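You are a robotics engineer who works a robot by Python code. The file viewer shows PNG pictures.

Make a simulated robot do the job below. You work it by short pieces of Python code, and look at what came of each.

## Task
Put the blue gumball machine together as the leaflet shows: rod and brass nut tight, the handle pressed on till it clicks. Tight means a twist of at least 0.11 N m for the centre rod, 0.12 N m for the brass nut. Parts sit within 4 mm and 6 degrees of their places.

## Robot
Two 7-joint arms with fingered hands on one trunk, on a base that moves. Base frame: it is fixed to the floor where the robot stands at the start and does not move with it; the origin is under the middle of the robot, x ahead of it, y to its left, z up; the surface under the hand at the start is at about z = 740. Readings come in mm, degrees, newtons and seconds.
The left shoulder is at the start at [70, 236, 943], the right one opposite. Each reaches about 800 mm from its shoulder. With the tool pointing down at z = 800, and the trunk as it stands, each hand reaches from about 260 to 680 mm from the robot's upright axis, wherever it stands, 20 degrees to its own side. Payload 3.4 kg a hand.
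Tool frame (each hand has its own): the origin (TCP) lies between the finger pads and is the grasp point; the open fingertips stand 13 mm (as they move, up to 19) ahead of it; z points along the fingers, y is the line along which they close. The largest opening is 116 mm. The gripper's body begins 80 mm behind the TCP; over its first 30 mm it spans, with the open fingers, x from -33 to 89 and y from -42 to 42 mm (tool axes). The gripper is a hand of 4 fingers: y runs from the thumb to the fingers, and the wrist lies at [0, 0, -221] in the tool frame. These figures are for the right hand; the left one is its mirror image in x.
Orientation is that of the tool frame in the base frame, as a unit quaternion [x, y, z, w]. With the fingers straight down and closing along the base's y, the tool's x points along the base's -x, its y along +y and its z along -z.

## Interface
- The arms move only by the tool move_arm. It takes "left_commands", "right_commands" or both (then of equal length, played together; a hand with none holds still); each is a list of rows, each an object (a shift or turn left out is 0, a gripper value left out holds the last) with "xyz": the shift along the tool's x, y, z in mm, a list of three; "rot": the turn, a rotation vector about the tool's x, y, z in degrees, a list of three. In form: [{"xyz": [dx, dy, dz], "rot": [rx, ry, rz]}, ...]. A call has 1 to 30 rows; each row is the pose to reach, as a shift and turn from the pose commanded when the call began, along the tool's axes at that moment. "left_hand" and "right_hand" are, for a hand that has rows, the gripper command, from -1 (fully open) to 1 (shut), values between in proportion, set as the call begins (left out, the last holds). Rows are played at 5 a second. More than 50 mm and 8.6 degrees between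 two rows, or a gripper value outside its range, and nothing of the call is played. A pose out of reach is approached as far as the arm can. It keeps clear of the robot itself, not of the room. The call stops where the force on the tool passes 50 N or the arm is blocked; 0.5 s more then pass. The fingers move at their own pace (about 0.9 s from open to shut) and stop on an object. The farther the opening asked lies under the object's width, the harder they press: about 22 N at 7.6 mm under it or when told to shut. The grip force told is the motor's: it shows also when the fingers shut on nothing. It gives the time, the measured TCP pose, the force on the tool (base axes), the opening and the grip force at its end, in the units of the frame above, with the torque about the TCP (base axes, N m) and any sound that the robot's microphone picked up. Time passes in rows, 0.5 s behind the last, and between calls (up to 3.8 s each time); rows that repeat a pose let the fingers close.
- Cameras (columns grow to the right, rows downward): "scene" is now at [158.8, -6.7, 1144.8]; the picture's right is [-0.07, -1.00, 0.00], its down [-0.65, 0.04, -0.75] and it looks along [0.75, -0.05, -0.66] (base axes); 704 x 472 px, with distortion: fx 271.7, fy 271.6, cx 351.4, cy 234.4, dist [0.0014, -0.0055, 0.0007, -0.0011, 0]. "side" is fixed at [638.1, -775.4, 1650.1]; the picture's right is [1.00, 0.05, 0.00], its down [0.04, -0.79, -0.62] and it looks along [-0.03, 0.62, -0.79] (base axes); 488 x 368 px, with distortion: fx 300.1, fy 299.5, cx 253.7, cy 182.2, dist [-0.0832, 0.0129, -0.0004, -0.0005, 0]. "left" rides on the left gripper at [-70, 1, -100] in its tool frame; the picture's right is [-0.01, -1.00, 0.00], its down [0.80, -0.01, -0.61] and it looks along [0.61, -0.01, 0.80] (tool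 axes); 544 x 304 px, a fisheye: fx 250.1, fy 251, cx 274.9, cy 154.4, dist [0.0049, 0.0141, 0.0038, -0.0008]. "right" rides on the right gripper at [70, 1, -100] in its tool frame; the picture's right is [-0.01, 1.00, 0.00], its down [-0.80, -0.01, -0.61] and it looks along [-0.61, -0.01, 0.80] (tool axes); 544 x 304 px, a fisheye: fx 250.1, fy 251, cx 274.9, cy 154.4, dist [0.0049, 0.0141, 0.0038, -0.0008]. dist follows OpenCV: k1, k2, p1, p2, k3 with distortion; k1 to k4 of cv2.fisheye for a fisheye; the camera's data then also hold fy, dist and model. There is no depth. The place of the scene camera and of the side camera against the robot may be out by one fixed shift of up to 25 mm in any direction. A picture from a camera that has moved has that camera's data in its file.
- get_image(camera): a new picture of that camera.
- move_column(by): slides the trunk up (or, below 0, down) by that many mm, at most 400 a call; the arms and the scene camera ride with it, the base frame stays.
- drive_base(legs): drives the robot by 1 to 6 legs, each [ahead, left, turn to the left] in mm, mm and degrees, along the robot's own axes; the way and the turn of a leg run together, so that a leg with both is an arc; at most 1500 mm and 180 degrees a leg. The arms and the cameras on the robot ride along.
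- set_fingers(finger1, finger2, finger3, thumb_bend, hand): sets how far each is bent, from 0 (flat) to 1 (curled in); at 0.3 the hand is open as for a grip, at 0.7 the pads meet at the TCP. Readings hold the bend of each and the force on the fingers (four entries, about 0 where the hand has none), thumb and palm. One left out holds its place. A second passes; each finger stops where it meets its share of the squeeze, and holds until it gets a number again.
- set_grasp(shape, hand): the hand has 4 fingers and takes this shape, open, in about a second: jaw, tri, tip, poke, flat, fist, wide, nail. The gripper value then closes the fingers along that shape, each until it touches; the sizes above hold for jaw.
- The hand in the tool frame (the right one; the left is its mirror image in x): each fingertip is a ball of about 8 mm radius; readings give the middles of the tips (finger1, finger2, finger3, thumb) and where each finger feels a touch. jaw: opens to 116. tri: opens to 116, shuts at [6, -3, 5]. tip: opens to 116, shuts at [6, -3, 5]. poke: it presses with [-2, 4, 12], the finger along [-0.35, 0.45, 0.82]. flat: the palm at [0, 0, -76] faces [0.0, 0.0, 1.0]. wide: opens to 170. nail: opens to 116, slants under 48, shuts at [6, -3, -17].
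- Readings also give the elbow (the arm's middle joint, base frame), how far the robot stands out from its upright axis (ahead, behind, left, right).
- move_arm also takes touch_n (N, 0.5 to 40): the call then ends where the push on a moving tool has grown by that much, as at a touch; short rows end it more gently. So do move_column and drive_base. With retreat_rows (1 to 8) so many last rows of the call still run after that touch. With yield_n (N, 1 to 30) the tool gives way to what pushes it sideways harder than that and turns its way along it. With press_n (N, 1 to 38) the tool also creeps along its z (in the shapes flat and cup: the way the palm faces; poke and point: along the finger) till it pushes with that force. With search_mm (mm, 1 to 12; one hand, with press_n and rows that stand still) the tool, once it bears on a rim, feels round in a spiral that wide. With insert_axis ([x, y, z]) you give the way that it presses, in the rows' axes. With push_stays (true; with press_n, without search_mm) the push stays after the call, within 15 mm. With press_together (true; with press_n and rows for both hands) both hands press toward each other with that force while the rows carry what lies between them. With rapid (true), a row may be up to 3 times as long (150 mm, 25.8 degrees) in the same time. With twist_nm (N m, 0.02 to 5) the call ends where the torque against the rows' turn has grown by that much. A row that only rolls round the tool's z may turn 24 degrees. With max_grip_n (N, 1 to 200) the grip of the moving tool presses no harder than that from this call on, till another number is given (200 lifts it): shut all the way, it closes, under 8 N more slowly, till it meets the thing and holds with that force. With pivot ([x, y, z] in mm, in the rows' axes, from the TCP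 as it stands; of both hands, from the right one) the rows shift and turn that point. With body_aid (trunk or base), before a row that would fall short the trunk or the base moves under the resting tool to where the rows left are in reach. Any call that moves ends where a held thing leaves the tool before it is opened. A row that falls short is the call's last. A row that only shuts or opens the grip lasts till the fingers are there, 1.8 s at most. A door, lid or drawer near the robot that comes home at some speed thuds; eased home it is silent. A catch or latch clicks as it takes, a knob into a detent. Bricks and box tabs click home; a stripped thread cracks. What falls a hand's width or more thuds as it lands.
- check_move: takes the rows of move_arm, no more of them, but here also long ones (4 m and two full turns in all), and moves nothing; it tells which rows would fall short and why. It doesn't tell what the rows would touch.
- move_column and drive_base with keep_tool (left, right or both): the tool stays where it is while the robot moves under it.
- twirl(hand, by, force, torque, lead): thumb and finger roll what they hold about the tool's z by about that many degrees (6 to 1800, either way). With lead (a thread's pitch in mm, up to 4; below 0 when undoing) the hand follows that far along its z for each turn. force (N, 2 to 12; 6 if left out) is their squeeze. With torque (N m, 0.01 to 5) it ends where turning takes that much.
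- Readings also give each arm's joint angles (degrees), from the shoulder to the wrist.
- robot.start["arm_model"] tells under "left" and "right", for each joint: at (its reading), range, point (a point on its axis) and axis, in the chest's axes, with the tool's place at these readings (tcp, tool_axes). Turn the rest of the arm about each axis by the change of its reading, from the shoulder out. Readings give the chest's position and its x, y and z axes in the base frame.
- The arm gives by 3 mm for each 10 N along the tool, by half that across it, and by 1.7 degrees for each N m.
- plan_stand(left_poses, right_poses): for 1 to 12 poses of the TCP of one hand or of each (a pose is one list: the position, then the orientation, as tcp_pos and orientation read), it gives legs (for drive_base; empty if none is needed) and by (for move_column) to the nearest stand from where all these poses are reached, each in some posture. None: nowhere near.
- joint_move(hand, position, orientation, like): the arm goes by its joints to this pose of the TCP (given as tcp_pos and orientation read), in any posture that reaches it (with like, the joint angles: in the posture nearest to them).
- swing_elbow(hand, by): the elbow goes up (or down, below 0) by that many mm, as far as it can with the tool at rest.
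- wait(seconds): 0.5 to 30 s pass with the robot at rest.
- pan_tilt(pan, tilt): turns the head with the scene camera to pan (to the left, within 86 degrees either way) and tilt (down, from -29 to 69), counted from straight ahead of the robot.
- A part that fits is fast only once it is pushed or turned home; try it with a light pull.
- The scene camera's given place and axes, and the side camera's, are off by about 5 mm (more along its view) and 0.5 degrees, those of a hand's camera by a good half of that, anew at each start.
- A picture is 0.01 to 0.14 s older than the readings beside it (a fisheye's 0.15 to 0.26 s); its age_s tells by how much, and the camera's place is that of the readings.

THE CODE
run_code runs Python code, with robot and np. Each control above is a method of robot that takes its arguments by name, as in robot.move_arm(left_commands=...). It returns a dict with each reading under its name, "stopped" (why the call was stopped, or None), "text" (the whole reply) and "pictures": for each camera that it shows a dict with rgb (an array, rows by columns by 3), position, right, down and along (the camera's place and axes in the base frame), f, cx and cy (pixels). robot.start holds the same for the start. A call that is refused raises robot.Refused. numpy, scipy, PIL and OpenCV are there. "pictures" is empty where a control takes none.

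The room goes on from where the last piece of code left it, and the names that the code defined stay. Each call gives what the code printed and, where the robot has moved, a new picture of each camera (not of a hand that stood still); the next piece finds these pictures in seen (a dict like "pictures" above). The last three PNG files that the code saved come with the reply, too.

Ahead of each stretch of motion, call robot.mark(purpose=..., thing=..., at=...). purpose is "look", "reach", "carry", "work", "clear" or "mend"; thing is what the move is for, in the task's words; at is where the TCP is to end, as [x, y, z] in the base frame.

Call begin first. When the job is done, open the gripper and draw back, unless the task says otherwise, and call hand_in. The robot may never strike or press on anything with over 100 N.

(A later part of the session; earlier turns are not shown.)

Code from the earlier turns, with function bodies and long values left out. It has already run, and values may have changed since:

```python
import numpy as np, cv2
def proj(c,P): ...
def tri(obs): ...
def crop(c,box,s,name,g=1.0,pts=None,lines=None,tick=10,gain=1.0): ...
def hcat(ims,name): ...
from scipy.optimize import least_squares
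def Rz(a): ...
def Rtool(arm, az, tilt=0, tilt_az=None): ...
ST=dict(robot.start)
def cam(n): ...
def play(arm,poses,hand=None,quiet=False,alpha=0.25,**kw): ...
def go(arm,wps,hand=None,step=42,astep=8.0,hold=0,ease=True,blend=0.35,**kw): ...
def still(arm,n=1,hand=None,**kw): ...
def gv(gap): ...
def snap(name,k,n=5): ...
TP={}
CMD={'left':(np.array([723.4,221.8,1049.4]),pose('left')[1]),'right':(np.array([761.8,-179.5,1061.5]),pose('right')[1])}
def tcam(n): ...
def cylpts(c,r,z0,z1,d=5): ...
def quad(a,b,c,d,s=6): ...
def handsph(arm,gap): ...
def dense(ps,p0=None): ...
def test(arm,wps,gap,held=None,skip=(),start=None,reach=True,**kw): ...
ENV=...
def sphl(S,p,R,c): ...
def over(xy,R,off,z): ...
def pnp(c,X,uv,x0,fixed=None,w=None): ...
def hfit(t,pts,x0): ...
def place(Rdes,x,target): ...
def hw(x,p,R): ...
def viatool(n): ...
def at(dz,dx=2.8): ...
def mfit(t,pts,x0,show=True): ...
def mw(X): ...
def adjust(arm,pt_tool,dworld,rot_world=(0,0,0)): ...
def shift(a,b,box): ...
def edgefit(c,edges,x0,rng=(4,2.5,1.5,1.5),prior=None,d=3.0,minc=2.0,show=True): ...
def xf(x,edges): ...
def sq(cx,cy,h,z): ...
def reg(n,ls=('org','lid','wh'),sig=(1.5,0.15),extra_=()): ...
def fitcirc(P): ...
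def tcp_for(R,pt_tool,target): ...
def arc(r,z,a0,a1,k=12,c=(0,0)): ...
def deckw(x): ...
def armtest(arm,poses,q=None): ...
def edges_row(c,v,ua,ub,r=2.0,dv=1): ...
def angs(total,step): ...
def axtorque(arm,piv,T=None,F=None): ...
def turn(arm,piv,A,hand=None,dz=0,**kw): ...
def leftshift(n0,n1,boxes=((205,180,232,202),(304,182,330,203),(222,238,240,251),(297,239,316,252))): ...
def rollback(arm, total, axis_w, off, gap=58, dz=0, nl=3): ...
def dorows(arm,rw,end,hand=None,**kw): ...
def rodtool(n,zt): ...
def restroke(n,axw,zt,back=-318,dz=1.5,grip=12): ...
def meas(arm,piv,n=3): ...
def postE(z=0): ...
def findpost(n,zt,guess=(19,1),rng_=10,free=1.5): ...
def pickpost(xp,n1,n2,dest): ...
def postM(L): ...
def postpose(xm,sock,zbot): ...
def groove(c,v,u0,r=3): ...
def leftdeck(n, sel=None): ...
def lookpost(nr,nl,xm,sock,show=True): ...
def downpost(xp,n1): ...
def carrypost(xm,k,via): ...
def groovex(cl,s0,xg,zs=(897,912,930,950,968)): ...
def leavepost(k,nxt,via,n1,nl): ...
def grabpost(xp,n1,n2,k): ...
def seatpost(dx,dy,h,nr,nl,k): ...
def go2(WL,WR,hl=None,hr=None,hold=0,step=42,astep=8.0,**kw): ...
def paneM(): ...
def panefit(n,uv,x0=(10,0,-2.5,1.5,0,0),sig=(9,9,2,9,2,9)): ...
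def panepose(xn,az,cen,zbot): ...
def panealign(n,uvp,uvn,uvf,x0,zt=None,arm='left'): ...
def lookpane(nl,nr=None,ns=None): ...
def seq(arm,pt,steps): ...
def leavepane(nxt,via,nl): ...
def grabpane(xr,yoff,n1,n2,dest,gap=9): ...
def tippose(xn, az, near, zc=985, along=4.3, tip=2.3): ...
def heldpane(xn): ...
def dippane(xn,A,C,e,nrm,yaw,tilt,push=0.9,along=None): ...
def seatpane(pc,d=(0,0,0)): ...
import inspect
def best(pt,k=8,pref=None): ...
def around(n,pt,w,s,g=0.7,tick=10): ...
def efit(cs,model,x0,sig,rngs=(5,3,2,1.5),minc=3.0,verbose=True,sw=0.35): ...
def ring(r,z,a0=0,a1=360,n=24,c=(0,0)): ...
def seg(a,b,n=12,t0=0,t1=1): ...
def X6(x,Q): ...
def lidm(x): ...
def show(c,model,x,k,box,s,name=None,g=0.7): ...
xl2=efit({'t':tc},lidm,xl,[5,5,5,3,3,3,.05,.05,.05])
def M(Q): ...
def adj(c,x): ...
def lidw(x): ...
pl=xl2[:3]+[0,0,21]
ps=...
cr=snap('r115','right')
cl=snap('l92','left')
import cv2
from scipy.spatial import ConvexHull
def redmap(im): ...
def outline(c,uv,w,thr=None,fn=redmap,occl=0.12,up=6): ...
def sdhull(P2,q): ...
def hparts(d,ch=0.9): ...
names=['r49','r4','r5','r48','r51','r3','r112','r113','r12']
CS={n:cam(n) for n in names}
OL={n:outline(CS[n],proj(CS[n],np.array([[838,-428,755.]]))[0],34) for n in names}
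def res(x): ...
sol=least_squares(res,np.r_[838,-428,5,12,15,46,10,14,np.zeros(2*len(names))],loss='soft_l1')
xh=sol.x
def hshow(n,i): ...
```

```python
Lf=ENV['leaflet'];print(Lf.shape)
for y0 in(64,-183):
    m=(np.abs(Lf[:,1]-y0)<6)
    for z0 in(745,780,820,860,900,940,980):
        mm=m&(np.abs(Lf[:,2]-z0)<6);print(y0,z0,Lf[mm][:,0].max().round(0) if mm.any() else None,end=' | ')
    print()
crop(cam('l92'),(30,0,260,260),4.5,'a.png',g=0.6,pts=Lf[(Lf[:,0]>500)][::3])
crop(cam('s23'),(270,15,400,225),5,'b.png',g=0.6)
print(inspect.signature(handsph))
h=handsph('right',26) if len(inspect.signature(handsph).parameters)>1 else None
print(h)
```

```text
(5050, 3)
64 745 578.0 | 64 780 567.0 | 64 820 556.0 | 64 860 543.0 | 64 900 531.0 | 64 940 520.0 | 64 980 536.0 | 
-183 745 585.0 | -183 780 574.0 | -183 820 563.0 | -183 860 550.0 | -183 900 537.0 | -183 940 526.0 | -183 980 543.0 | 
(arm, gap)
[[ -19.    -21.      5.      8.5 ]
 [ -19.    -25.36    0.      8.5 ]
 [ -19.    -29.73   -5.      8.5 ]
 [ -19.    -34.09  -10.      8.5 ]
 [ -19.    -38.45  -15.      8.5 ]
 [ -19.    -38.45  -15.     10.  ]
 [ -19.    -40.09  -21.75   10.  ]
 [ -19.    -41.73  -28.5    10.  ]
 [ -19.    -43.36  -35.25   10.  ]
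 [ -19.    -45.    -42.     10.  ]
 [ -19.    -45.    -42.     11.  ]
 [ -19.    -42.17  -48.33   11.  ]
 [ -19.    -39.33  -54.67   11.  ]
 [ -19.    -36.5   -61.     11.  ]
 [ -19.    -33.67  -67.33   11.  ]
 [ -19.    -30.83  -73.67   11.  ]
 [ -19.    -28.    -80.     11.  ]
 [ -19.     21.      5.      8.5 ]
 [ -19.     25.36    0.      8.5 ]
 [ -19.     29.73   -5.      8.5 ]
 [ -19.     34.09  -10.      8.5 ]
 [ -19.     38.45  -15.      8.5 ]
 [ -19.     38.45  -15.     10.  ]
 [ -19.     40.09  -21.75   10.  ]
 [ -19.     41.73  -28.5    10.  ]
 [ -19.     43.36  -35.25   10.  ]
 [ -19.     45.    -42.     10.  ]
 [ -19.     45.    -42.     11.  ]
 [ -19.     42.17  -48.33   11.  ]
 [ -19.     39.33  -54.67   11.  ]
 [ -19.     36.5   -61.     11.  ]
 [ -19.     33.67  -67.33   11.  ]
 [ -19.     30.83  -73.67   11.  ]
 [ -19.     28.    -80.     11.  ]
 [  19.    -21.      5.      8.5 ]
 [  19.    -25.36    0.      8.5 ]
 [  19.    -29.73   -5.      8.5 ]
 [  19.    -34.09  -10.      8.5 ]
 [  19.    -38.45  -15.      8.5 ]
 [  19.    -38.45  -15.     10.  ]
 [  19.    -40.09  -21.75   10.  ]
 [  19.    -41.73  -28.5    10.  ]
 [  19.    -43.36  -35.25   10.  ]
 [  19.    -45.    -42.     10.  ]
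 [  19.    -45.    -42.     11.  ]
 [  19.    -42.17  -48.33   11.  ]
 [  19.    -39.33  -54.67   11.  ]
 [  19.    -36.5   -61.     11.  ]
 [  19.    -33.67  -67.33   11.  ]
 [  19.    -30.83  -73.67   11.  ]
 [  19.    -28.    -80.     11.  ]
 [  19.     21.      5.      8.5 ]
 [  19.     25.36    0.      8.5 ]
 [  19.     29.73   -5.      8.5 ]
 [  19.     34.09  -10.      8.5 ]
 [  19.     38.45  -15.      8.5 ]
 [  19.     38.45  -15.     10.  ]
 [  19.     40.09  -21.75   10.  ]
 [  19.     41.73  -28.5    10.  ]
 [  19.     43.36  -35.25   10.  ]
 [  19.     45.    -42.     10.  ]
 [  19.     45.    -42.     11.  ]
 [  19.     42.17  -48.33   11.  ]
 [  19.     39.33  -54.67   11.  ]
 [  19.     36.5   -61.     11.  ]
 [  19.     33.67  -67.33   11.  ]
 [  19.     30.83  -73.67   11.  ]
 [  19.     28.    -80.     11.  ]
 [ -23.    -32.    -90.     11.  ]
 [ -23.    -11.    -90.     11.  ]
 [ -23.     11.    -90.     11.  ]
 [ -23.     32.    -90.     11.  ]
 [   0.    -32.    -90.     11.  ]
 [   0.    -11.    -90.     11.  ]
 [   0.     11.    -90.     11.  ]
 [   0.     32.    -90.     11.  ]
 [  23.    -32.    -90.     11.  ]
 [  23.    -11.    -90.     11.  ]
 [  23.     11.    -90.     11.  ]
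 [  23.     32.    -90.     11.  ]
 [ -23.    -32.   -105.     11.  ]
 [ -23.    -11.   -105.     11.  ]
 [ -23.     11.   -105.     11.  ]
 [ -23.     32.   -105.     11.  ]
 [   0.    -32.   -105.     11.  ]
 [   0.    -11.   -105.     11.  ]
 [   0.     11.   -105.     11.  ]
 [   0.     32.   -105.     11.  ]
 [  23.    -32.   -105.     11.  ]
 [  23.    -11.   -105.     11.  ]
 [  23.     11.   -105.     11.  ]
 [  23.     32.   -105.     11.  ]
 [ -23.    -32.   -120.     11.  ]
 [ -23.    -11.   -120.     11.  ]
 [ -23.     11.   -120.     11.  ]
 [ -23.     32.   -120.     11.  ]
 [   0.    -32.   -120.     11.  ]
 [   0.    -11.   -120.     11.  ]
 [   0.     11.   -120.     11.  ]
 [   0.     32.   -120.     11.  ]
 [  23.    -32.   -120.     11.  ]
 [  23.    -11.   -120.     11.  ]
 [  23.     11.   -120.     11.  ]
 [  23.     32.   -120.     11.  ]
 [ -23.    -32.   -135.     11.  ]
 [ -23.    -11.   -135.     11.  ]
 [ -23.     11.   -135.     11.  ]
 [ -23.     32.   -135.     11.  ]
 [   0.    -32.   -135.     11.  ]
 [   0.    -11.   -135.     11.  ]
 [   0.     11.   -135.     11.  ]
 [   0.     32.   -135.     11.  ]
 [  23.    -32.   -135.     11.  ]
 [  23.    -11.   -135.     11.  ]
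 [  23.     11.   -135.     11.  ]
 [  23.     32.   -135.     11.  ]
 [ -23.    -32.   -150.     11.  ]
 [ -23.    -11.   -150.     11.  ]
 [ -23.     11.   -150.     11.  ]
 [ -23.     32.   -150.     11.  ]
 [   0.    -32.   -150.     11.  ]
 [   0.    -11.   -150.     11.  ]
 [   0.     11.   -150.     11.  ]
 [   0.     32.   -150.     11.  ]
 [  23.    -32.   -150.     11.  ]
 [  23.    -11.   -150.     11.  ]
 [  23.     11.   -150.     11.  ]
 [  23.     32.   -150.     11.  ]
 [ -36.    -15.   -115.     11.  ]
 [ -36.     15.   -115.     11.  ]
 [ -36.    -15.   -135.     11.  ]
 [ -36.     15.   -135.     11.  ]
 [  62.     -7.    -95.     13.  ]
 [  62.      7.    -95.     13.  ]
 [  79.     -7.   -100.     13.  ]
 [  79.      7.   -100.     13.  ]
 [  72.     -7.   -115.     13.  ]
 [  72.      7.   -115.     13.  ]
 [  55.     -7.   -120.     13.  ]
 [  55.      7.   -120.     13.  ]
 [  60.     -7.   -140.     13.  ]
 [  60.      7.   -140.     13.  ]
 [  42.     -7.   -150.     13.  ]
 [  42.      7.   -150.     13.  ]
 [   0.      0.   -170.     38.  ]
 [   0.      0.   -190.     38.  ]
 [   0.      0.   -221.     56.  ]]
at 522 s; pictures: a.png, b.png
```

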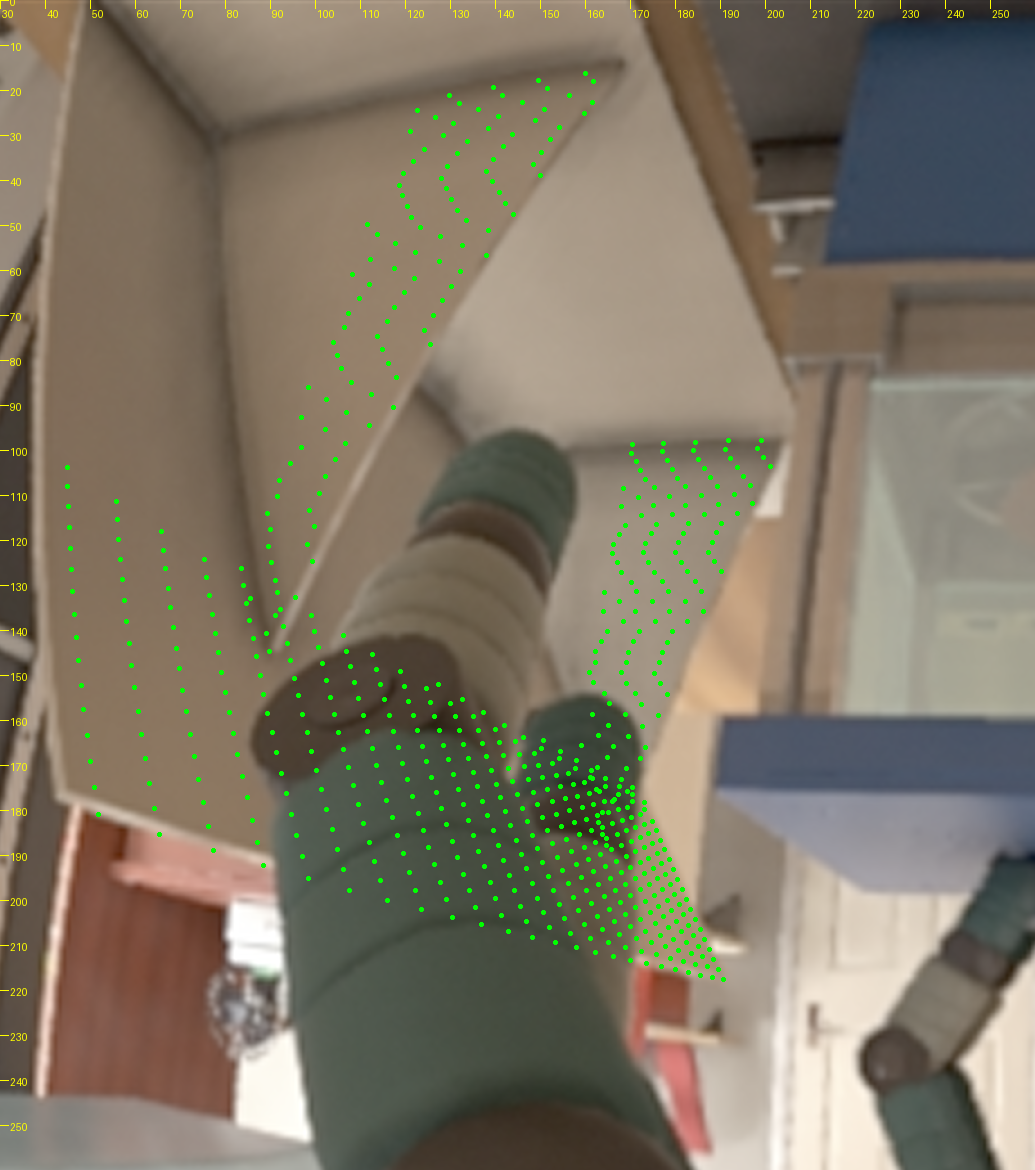

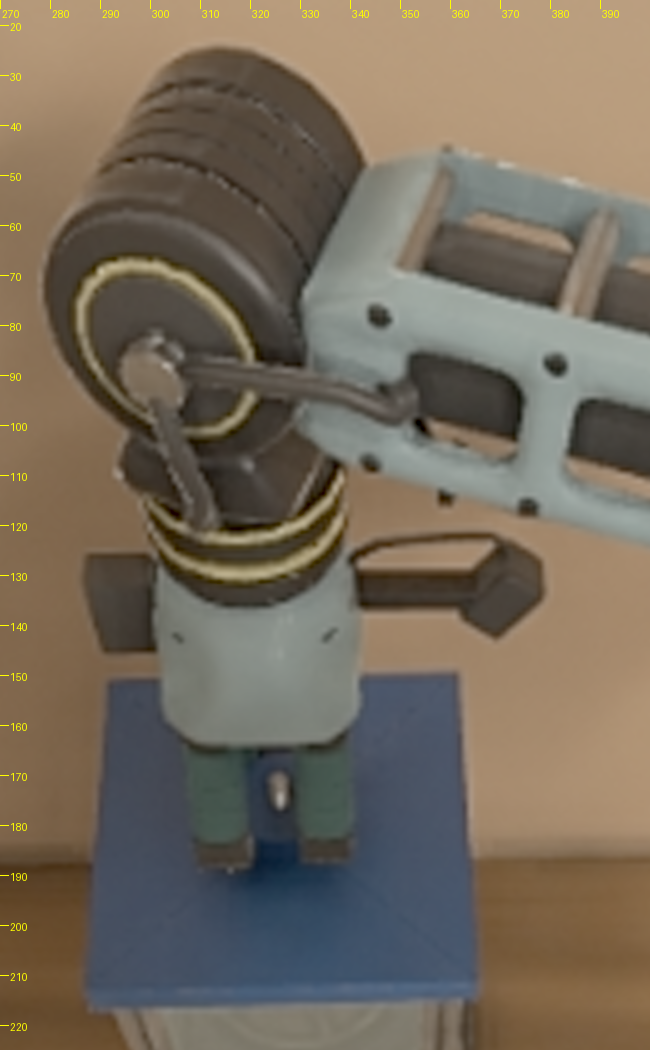

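```python
pt=(650,16,805)
hcat([around(n,pt,50,5) for n in('l29','l30','r39','r47')],'a.png')
hcat([around(n,pt,50,5) for n in('r27','l72','r68','r87')],'b.png')
hcat([around(n,pt,50,5) for n in('l21','l22','l23','l24')],'c.png')
```

```text
at 522 s; pictures: a.png, b.png, c.png
```

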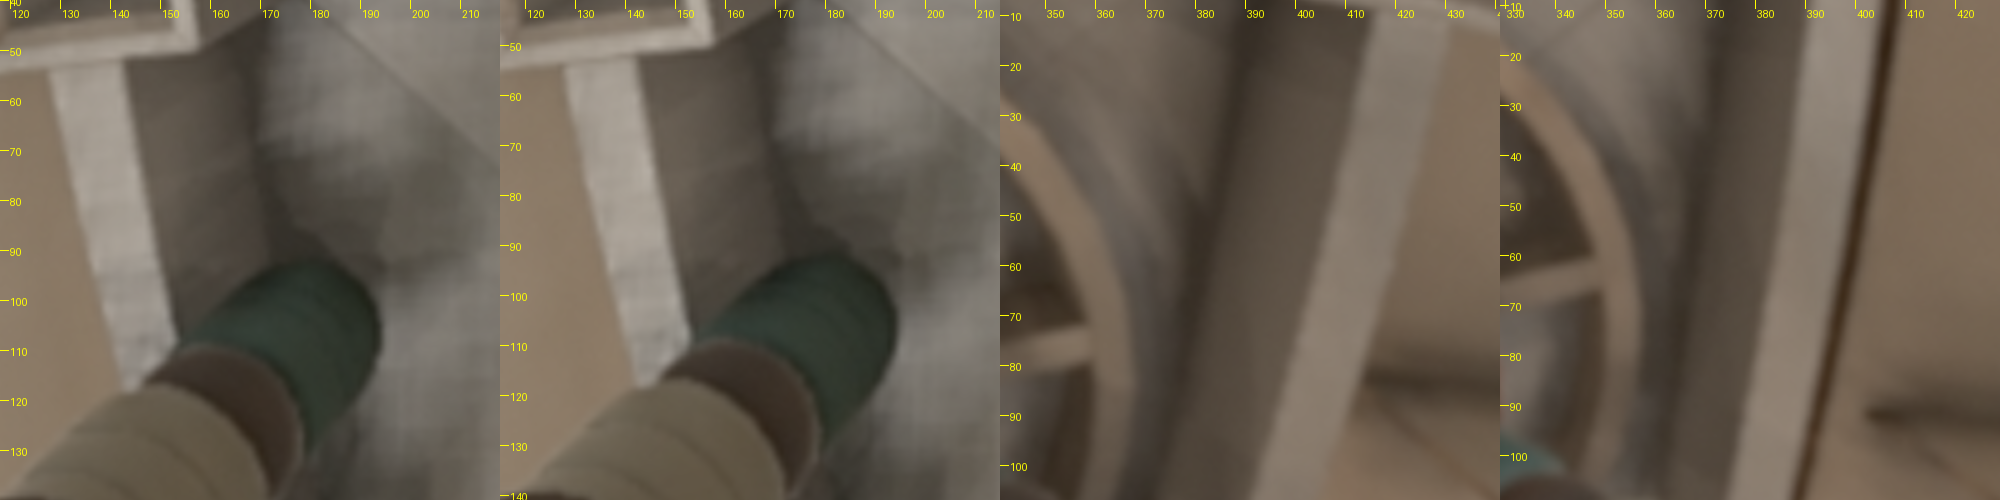

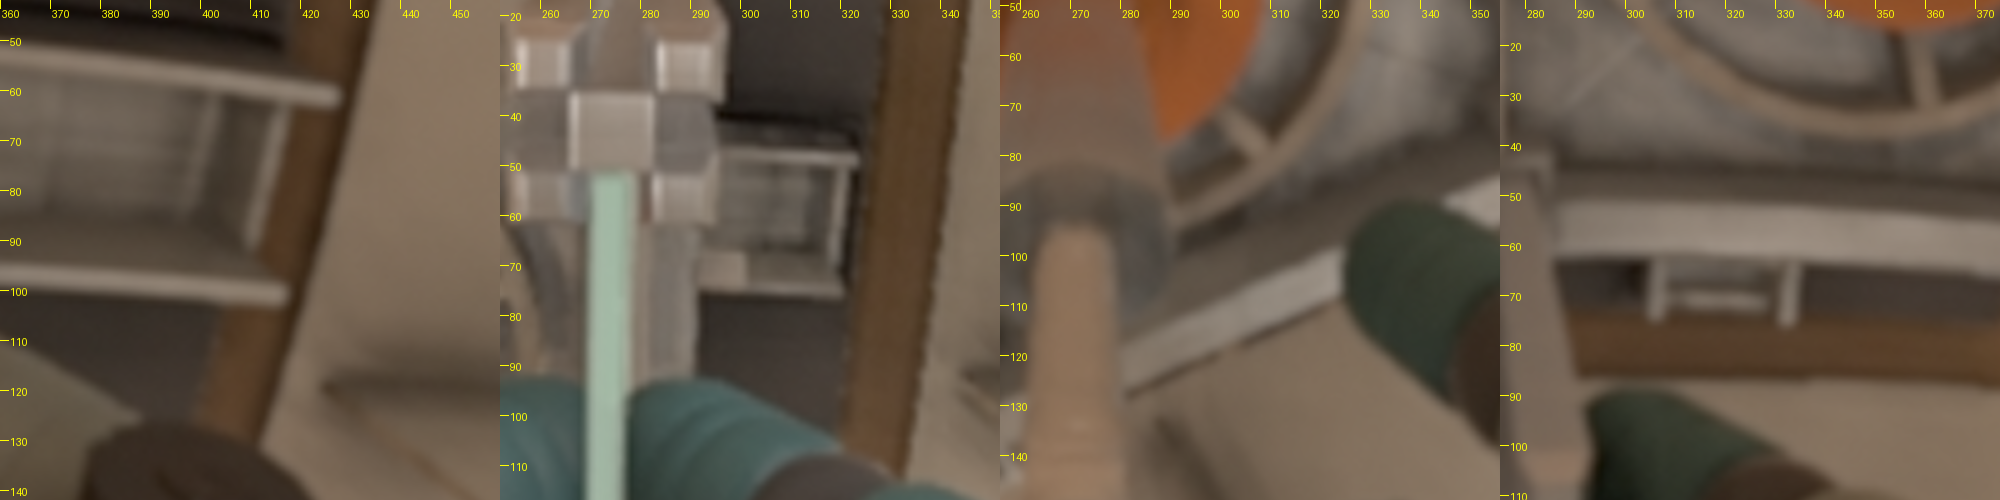

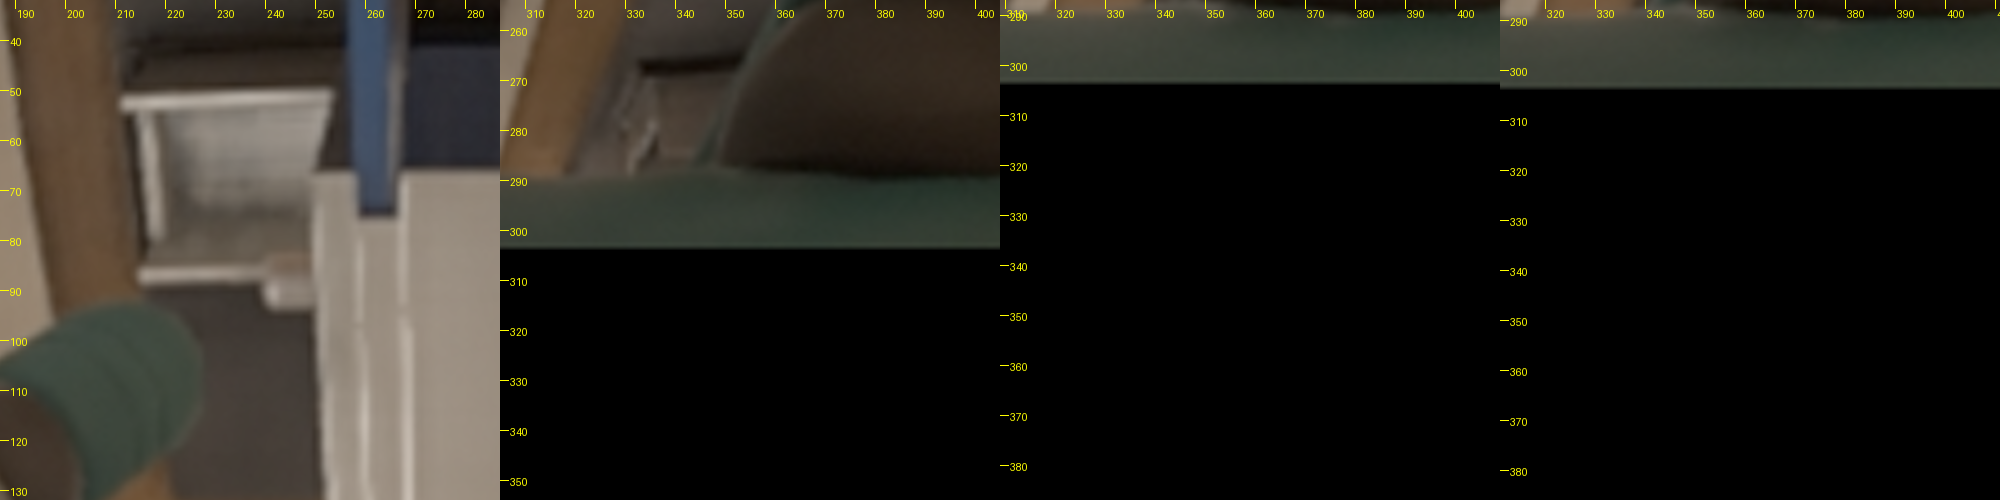

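```python
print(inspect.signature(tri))
def tri2(obs,x0):
    s=least_squares(lambda x:np.concatenate([proj(cam(n),x[None])[0]-np.array(uv) for n,uv in obs]),np.array(x0,float));return s.x.round(1),s.fun.round(1)
print('chute L',tri2([('l21',(211,52.3)),('l72',(320.5,75)),('r27',(417.5,101)),('l92',(197.5,45.8))],(625,34,785)))
print('chute R',tri2([('l21',(214.7,87.3)),('l72',(323.5,48.7)),('r27',(428,61.3)),('r110',(334,108))],(625,-2,785)))
print('shaft top tip',tri2([('l21',(240,90.5)),('l72',(301,71.5)),('r110',(331.5,121.3)),('l92',(201,60))],(653,16,823)))
hcat([around('l21',(657,16,820),16,16),around('l72',(657,16,820),16,16),around('r110',(657,16,820),16,16)],'a.png')
hcat([around(n,(657,16,820),16,16) for n in('s23','s20','s15')],'b.png')
```

```text
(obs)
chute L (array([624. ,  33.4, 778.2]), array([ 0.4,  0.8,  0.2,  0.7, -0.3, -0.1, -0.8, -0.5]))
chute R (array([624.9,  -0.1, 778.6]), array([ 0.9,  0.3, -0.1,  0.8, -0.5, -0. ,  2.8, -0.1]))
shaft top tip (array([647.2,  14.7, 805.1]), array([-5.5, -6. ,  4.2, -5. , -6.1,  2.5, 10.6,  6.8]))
at 522 s; pictures: a.png, b.png
```

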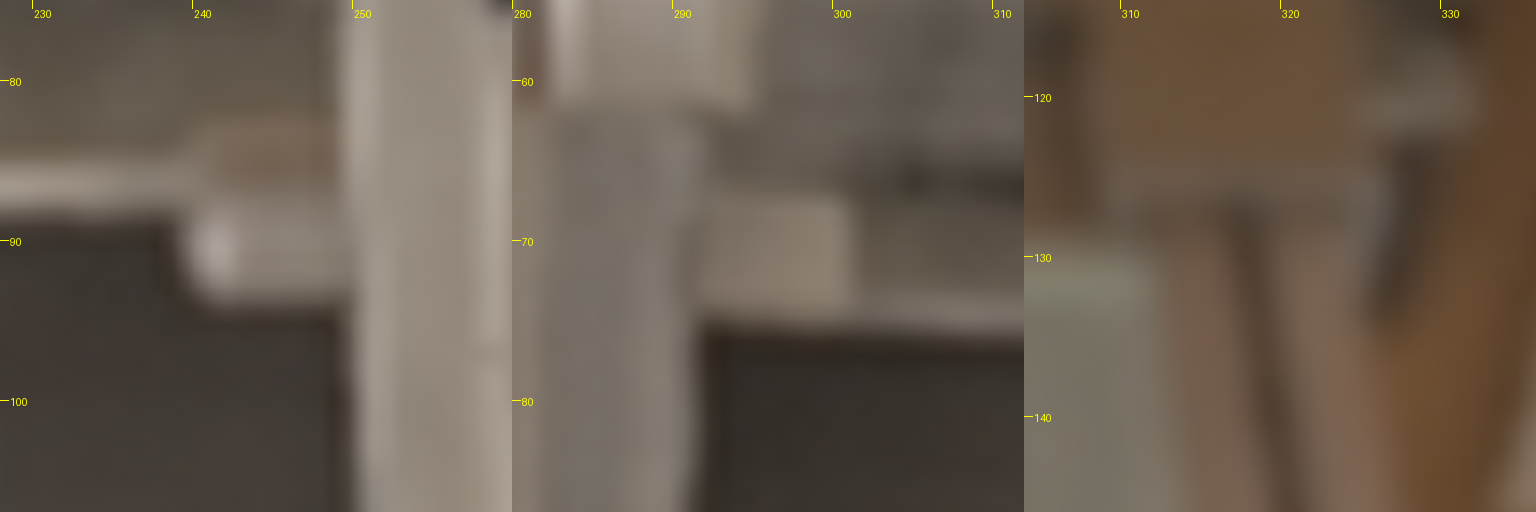

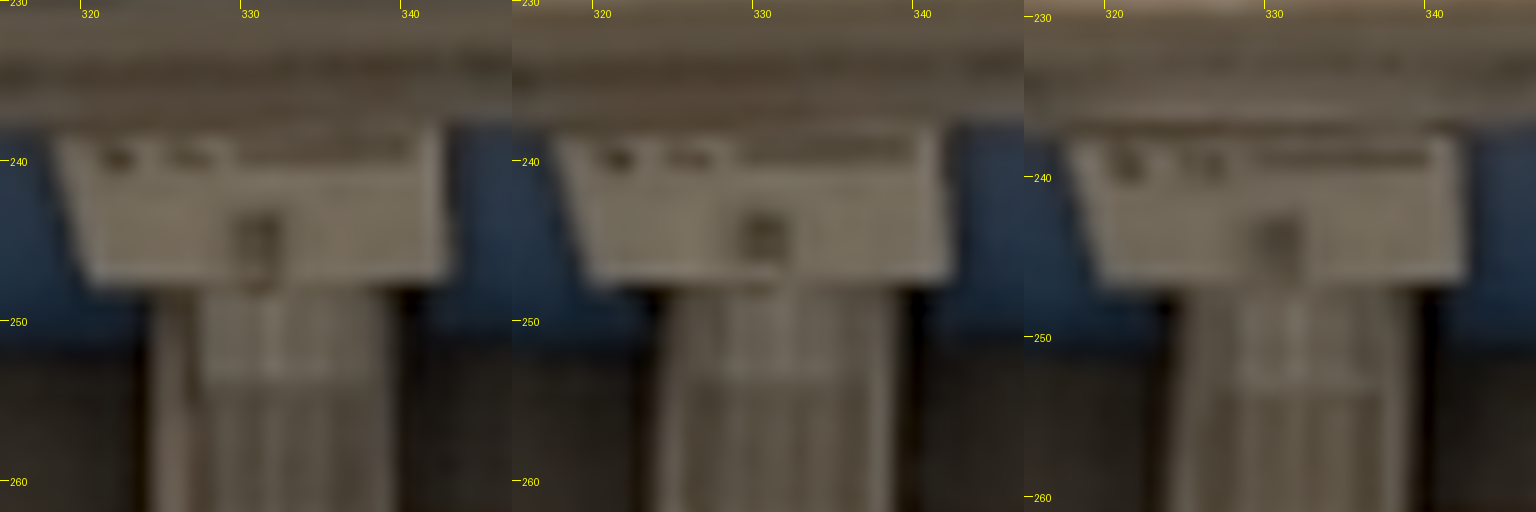

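```python
print(ENV['rackbase'].min(0),ENV['rackbase'].max(0),ENV['housing'].min(0),ENV['housing'].max(0))
crop(cam('r111'),(170,170,310,250),8,'a.png',g=0.7,pts=ENV['rackbase'][ENV['rackbase'][:,2]>783][::2])
def mbox(x0,x1,y0,y1,z0,z1):
    c=[np.array(v,float) for v in((x0,y0),(x1,y0),(x1,y1),(x0,y1))]
    Q=[quad(*[np.r_[v,z1] for v in c])]+[quad(np.r_[c[i],z0],np.r_[c[(i+1)%4],z0],np.r_[c[(i+1)%4],z1],np.r_[c[i],z1]) for i in range(4)]
    return M(np.concatenate(Q))
ENV['mlid']=mbox(-75,75,-75,75,965,981);ENV['boss']=M(np.concatenate([ring(21,z) for z in(985,991,997)]))
ENV['mech']=mbox(-75,-68,-26,26,797,865);ENV['chute']=mbox(-115,-68,-17,20,753,779);ENV['plate']=mbox(-124,88,-85,85,739,752.5);ENV['tray']=mbox(-74,74,-74,74,862,892)
HC=np.array([841.5,-430.0]);HY=2.9
bdir=np.array([np.cos(np.radians(HY)),np.sin(np.radians(HY)),0])
RH=Rtool('right',180+HY,tilt=5);print(RH.round(2))
gp=np.r_[HC,759.8]-16*bdir
ph=gp-RH@[-19,0,4.5]
p0,R0=CMD['right']
W=[(p0+[0,-10,50],R0),(np.array([750,-130,1035.]),Rtool('right',-112)),(np.array([790,-350,900.]),Rtool('right',-160,tilt=3,tilt_az=183)),(ph+[0,0,45],RH)]
test('right',W,30);test('right',[(ph,RH)],24,start=W[-1],reach=False);print(ph)
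print(robot.check_move.__doc__ if 0 else '')
print(armtest('right',W+[(ph,RH)]))
```

```text
[ 609.85 -386.87  740.  ] [ 826.15 -335.13  785.  ] [662.04 -57.86 752.  ] [814.36  94.46 880.  ]
[[-0.99 -0.05  0.09]
 [-0.05  1.    0.  ]
 [-0.09  0.   -1.  ]]
clearance 33 rows {'spindle': (14, 2, [-19.0, -23.0, 5.0]), 'rackbase': (24, 32, [19.0, 27.0, 0.0]), 'sp2': (39, 0, [19.0, -27.0, 0.0]), 'sp3': (38, 0, [19.0, 27.0, 0.0]), 'mp0': (30, 0, [19.0, 31.0, -5.0]), 'mp1': (32, 0, [19.0, -31.0, -5.0]), 'mp2': (39, 0, [-19.0, -23.0, 5.0]), 'mp3': (36, 0, [19.0, -23.0, 5.0]), 'mlid': (3, 0, [-19.0, -23.0, 5.0]), 'boss': (-1, 0, [-19.0, -23.0, 5.0])}
shoulder-wrist 413 515
every row is in reach
right 
clearance 7 rows {'rackbase': (1, 6, [-19.0, 39.0, -22.0])}
shoulder-wrist 520 537
[ 806.23 -431.79  762.63]

min 4 (151, np.float64(0.1), [522.0, -452.0, 1132.0], [51, 46, -77, 56, -104, 57, 98])
end (151, np.float64(0.1), [522.0, -452.0, 1132.0], [51, 46, -77, 56, -104, 57, 98])
[  50.93   46.36  -77.36   56.04 -104.3    56.89   97.76]
at 522 s; pictures: scene, side, a.png
```

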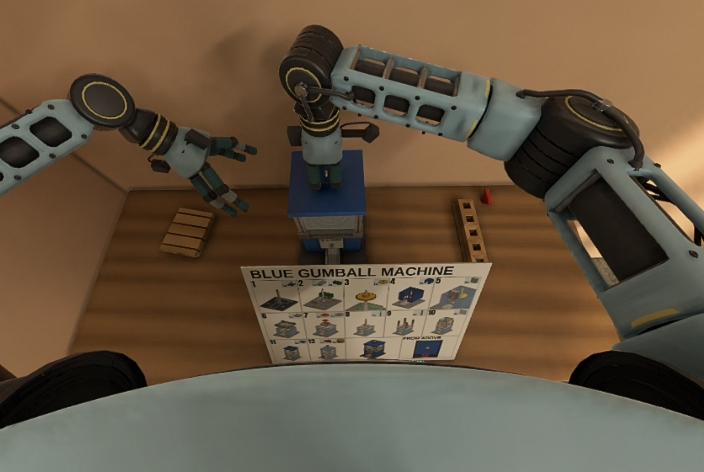

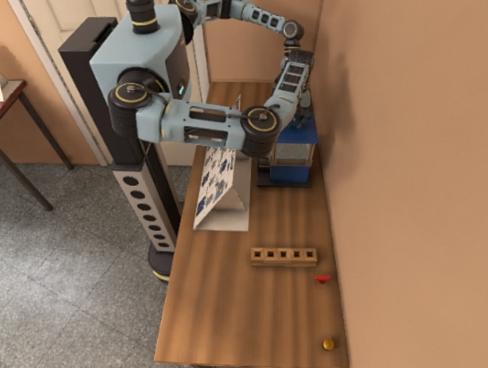

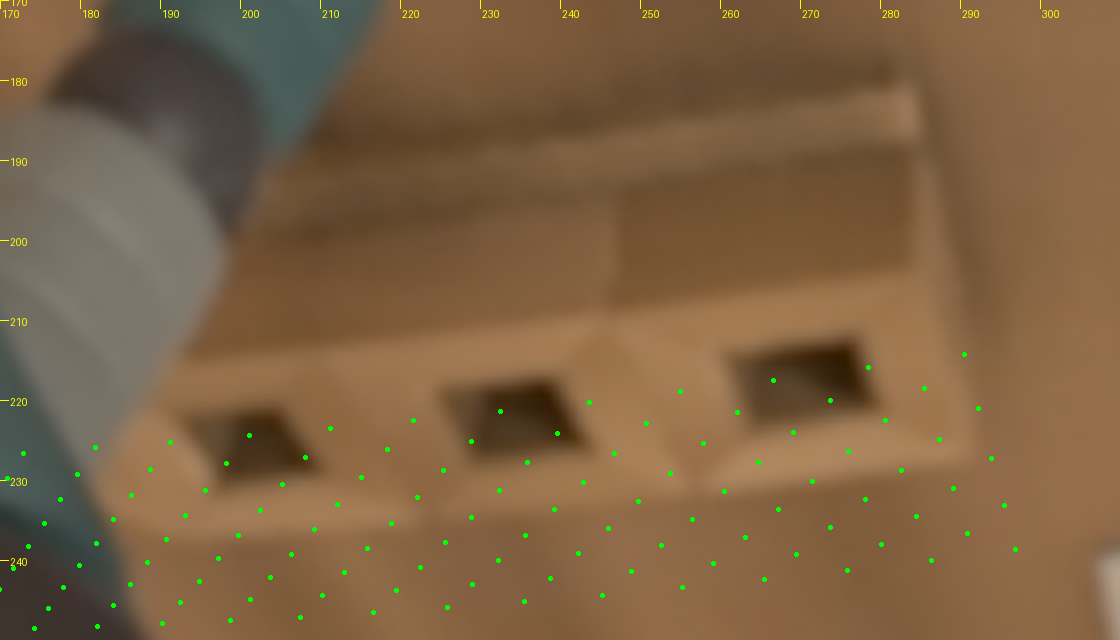

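```python
robot.mark(purpose="clear", thing="blue lid", at=[737.0,10.0,1046.0])
play('right',[(p0+[0,0,-0.6],R0)]*2,hand=gv(42),quiet=True)
print(ST['right_finger forces'],ST['right_finger_gap'])
assert max(ST['right_finger forces'])<1
go('right',[(p0+[0,0,34],R0)],step=18,ease=False,quiet=True)
robot.mark(purpose="reach", thing="red handle", at=[float(v) for v in ph])
go('right',[(p0+[0,-25,50],R0)]+W[1:],hand=gv(26),hold=3)
cr=snap('r116','right');cl=snap('l93','left')
hcat([crop(cr,(212,40,332,200),6,None,g=0.7),crop(cl,(172,100,372,260),6,None,g=0.7)],'a.png')
```

```text
> right_touch: [[14.8, 14.1, 2.0], [-14.9, 13.7, 2.5], [-14.5, -16.0, 2.8], [14.0, -15.7, 2.6]]
  > right joints allow a turn about the tool's z of: [100.0, -240.0]
[2.7, 2.8, 4.1, 0.0, 1.9, 0.0] 33.5
Traceback (most recent call last):
  File "code235", line 4, in <module>
    assert max(ST['right_finger forces'])<1
           ^^^^^^^^^^^^^^^^^^^^^^^^^^^^^^^^
AssertionError
at 524 s; pictures: scene, right, side
```

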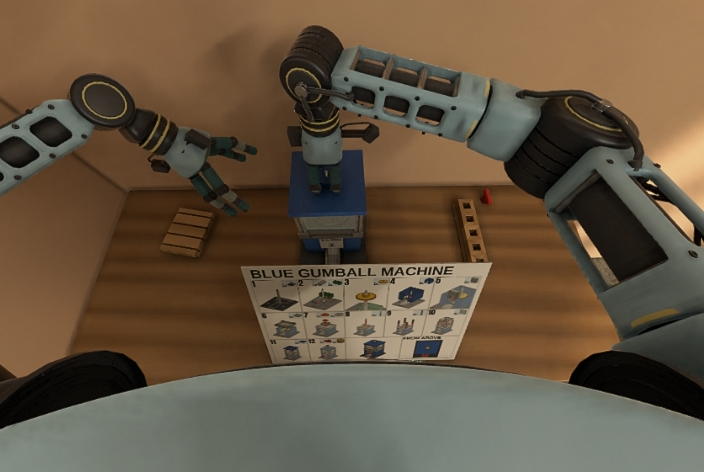

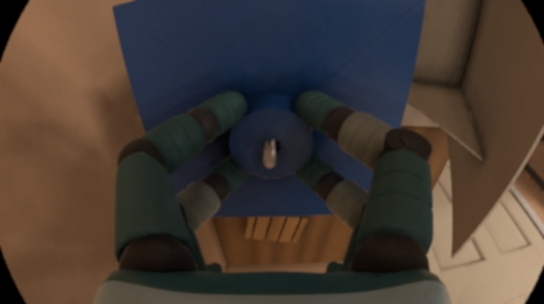

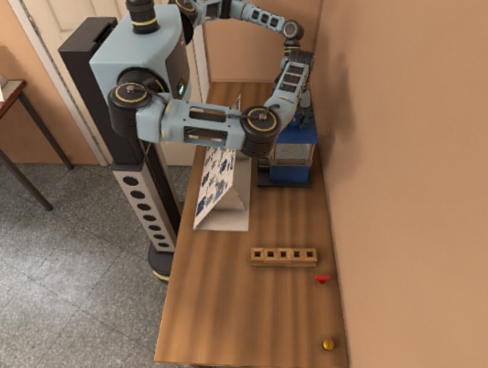

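```python
print(ST['right_fingertips'],ST['right_ft_force'])
still('right',2,hand=gv(54))
assert max(ST['right_finger forces'])<1
go('right',[(p0+[0,0,34],R0)],step=18,ease=False,quiet=True)
robot.mark(purpose="reach", thing="red handle", at=[float(v) for v in ph])
go('right',[(p0+[0,-25,50],R0)]+W[1:],hand=gv(26),hold=3)
cr=snap('r116','right');cl=snap('l93','left')
hcat([crop(cr,(212,40,332,200),6,None,g=0.7),crop(cl,(172,100,372,260),6,None,g=0.7)],'a.png')
```

```text
[[19.4, 18.5, 2.0], [-19.0, 19.2, 2.8], [-18.8, -20.0, 3.2], [19.5, -20.6, 1.9]] [0.2, 0.4, 0.3]
right t 525.4 tcp [737.2  16.6 996.4] err [ 0.  -0.2 -0.2] rot [ 0.1 -0.1  0. ] F [0.5, 0.1, 0.5] T [-0.02, -0.05, 0.03] gap 54.3 grip 0.1 ff [0.0, 0.1, 0.2, 0.0, 0.8, 0.1]
    j [78, 5, -82, 80, -103, 94, 72] elbow [623, -270, 1203] chest z 1258.8 tips [[19.1, 35.0, 5.4], [-19.7, 35.7, 4.4], [-19.1, -36.6, 4.9], [19.0, -35.1, 5.3]]
  > left_mean force: [-0.3, 0.16, -0.11]
  > right_mean force: [-0.18, 0.13, 0.8]
  > right_touch: [-, -, -, [20.1, -38.7, 12.5]]
  > right joints allow a turn about the tool's z of: [100.0, -240.0]
  > right joints allow a turn about the tool's z of: [100.0, -240.0]
right t 530.9 tcp [ 806.  -432.1  808.8] err [-0.2 -0.3  1.2] rot [-0.2 -0.2 -0.3] F [-0.3, 0.2, 0.2] T [-0.01, 0.02, -0.03] gap 26.0 grip 0.1 ff [0.0, 0.1, 0.1, 0.0, 0.0, 0.1]
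    j [53, 53, -75, 67, -106, 63, 103] elbow [510, -477, 1153] chest z 1258.2 tips [[19.3, 20.7, 4.5], [-20.1, 20.9, 3.8], [-19.5, -21.4, 5.0], [18.4, -20.6, 4.5]]
  > left_mean force: [-0.2, 0.15, 0.23]
  > right_mean force: [0.05, -0.3, -0.17]
  > right joints allow a turn about the tool's z of: [70.0, -270.0]
at 531 s; pictures: scene, right, side, a.png
```

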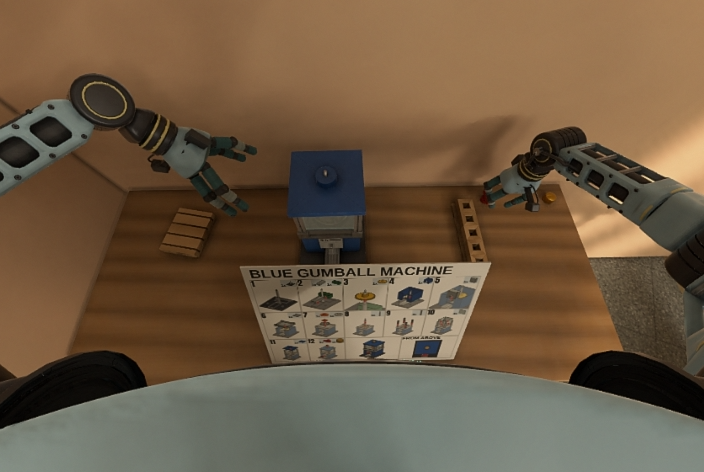

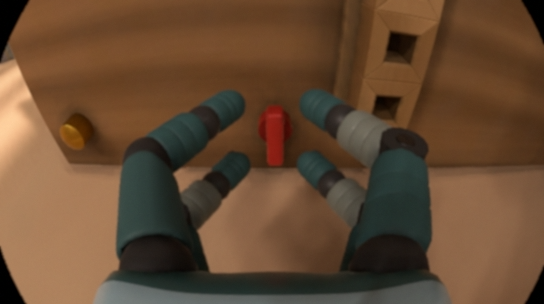

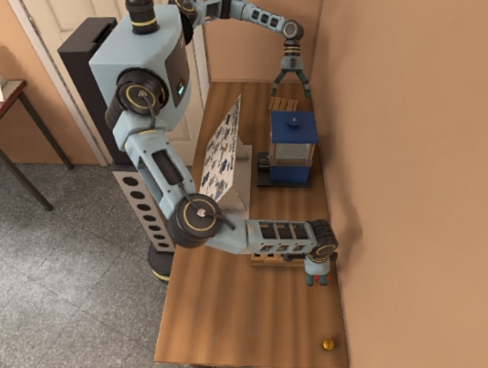

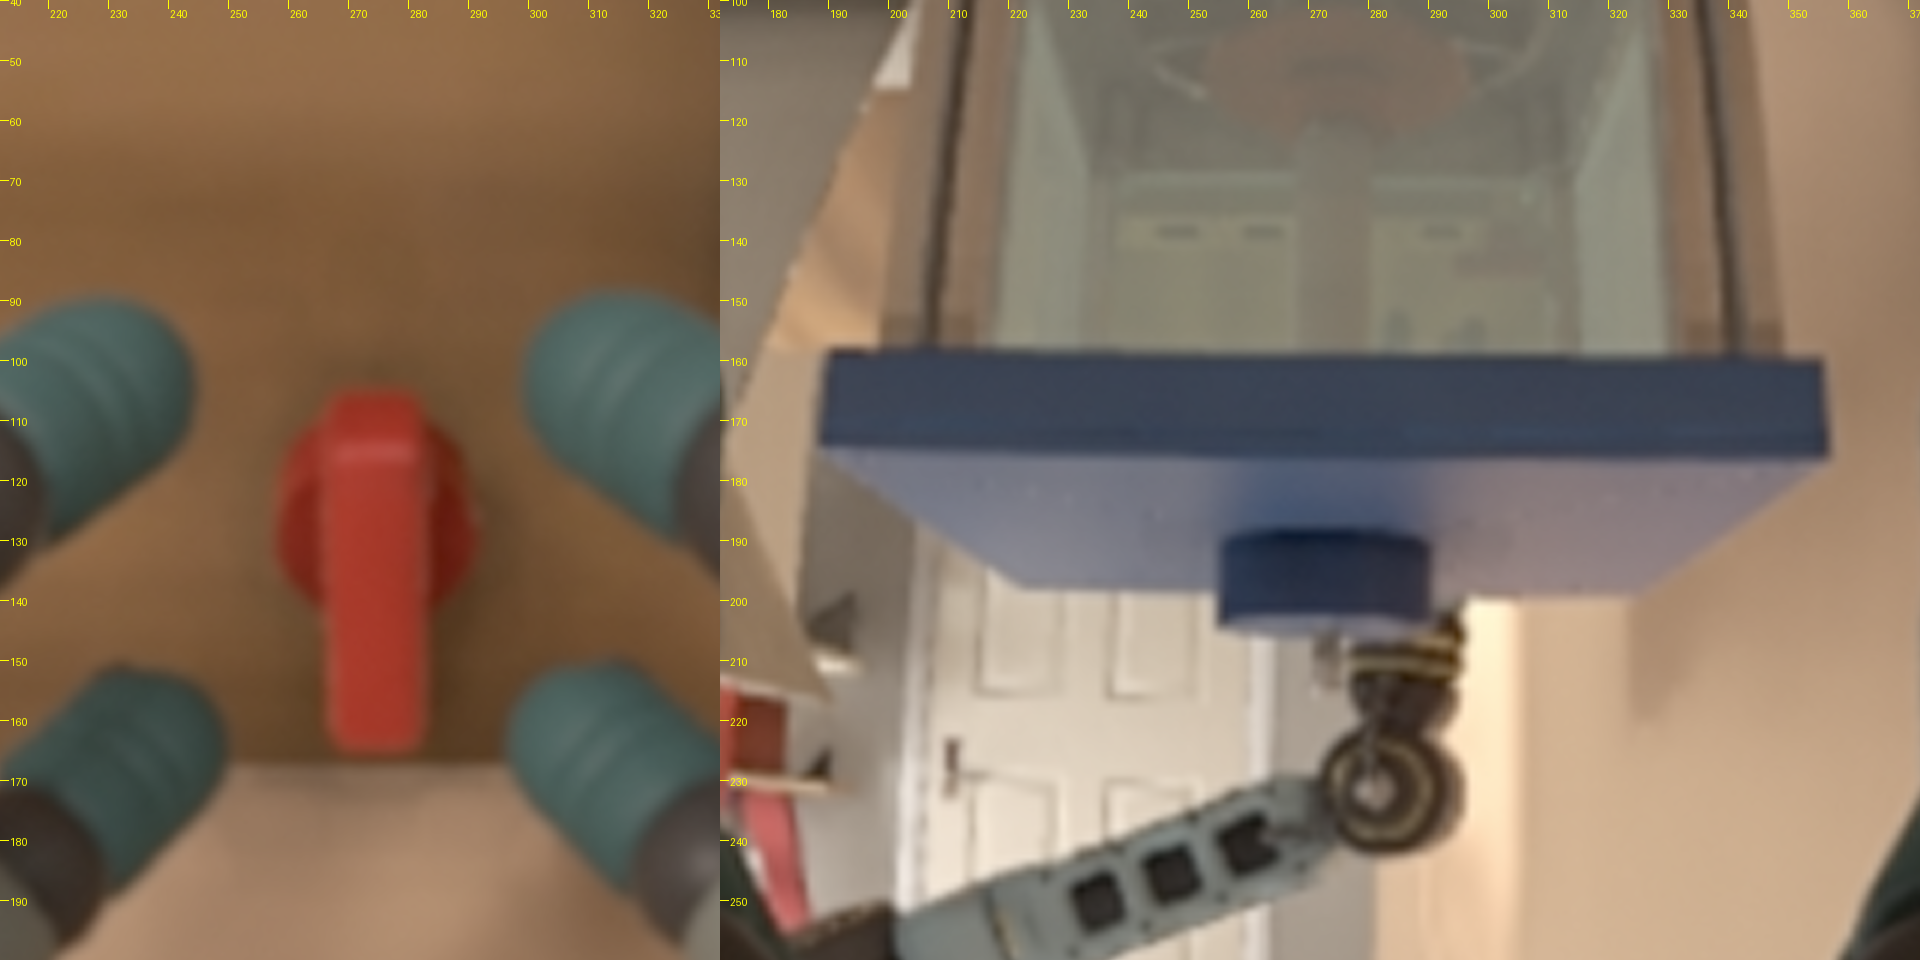

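```python
names=['r116','r49','r4','r5','r48','r51','r3','r112','r113','r12']
CS={n:cam(n) for n in names};CS['r116']=viatool('r116')
OL={n:outline(CS[n],proj(CS[n],np.array([[840,-429,755.]]))[0],40 if n=='r116' else 34) for n in names}
def res(x):
    out=[];Rr=Rz(x[2]);hub,bar=hparts(x[3:8],1.1)
    for i,n in enumerate(names):
        q=OL[n]-x[8+2*i:10+2*i];c=CS[n]
        sd=np.minimum(*[sdhull(proj(c,Q@Rr.T+[x[0],x[1],738.5]),q) for Q in(hub,bar)]);out.append(sd/(0.25 if i==0 else 0.5))
    return np.concatenate(out+[x[8:10]/0.01,x[10:]/2.5])
sol=least_squares(res,np.r_[841,-430,3,12,13,46,10,13,np.zeros(2*len(names))],loss='soft_l1');xh=sol.x
print(xh[:8].round(2),xh[8:].round(1))
c=CS['r116'];hub,bar=hparts(xh[3:8],1.1);Q=np.r_[hub,bar]@Rz(xh[2]).T+[xh[0],xh[1],738.5]
crop(c,(240,95,310,175),12,'a.png',g=0.7,pts=Q)
print([round(float(np.median(np.abs(v))),2) for v in np.split(sol.fun[:sum(len(OL[n]) for n in names)],np.cumsum([len(OL[n]) for n in names])[:-1])])
```

```text
[ 841.26 -429.5     2.95   12.52   13.01   47.36   12.11   12.43] [-0.   0.   0.8 -1.3  0.5 -1.9 -0.8 -0.9  0.9  1.2 -0.9  1.6  0.5 -0.3  0.8 -2.9 -0.2 -1.   0.5 -0.6]
[1.34, 0.54, 0.48, 0.55, 0.66, 0.43, 0.23, 0.64, 0.54, 0.32]
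at 531 s; pictures: a.png
```

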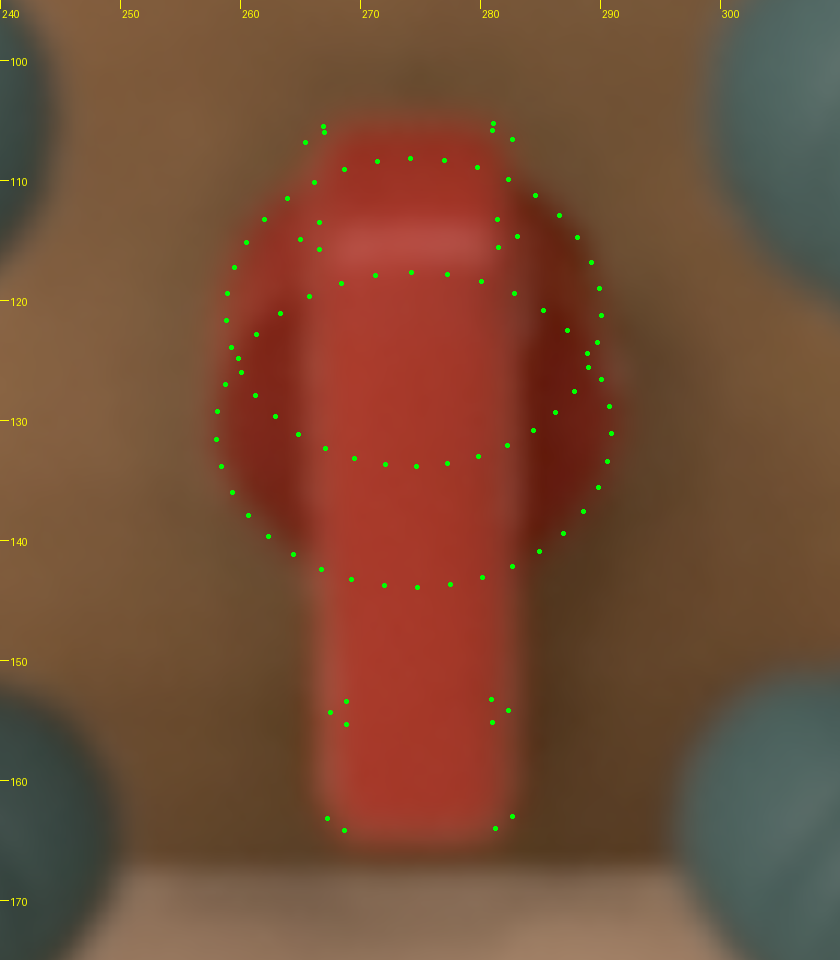

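```python
HD=xh[3:8].copy()
p,R=TP['r116'][2];p0,R0=CMD['right']
bdir=Rz(xh[2])[:,0];gp=np.r_[xh[:2],758.3]-16.5*bdir
pn=p0+(gp-(p+R@[-19.5,0,4.2]));print(pn)
go('right',[(pn+[0,0,12],R0)],step=18,hand=gv(22),ease=False,quiet=True)
r=go('right',[(pn,R0)],step=5,ease=False,touch_n=2.5,hold=1)
def hfit(n,x0,sig=(6,6,6,6,6,6),w=50,thr=None,name=None,box=None,s=8,occl=0.12):
    tc=tcam(n);hub,bar=hparts(HD,1.1);x0=np.array(x0,float)
    q=outline(tc,proj(tc,X6(x0,np.array([[0,0,13.]])))[0],w,thr=thr,occl=occl)
    f=lambda x:np.r_[np.minimum(*[sdhull(proj(tc,X6(x,Q)),q) for Q in(hub,bar)])/0.4,(x-x0)/np.array(sig)]
    sol=least_squares(f,x0,loss='soft_l1');x=sol.x
    print('handle',x.round(2),'n',len(q),'med',np.median(np.abs(sol.fun[:len(q)])*.4).round(2),'+-',np.sqrt(np.diag(np.linalg.inv(sol.jac.T@sol.jac))).round(2))
    u,v=proj(tc,X6(x,np.array([[0,0,13.]])))[0]
    im=crop(tc,box or (int(u-w),int(v-w),int(u+w),int(v+w)),s,name,g=0.7,pts=X6(x,np.r_[hub,bar]))
    return x,im
cr=snap('r117','right');p,R=TP['r117'][2]
crop(tcam('r117'),(212,90,332,230),7,'a.png',g=0.7,pts=(np.r_[hub,bar]@Rz(xh[2]).T+[xh[0],xh[1],738.5]-p)@R)
```

```text
[ 805.18 -431.01  759.85]
  > right joints allow a turn about the tool's z of: [70.0, -270.0]
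right t 533.0 tcp [ 802.9 -430.8  759.9] err [-2.3  0.2  0. ] rot [-0.1 -0.1 -0.2] F [-0.1, -0.4, -0.5] T [0.03, -0.01, -0.01] gap 23.8 grip 0.0 ff [0.0, 0.1, 0.0, 0.0, 0.1, 0.0]
    j [50, 47, -76, 58, -106, 57, 99] elbow [513, -456, 1129] chest z 1258.2 tips [[19.0, 18.2, 4.2], [-19.4, 18.4, 3.7], [-19.8, -18.6, 4.8], [19.1, -19.0, 3.3]]
  > right joints allow a turn about the tool's z of: [70.0, -270.0]
at 533 s; pictures: scene, right, side, a.png
```

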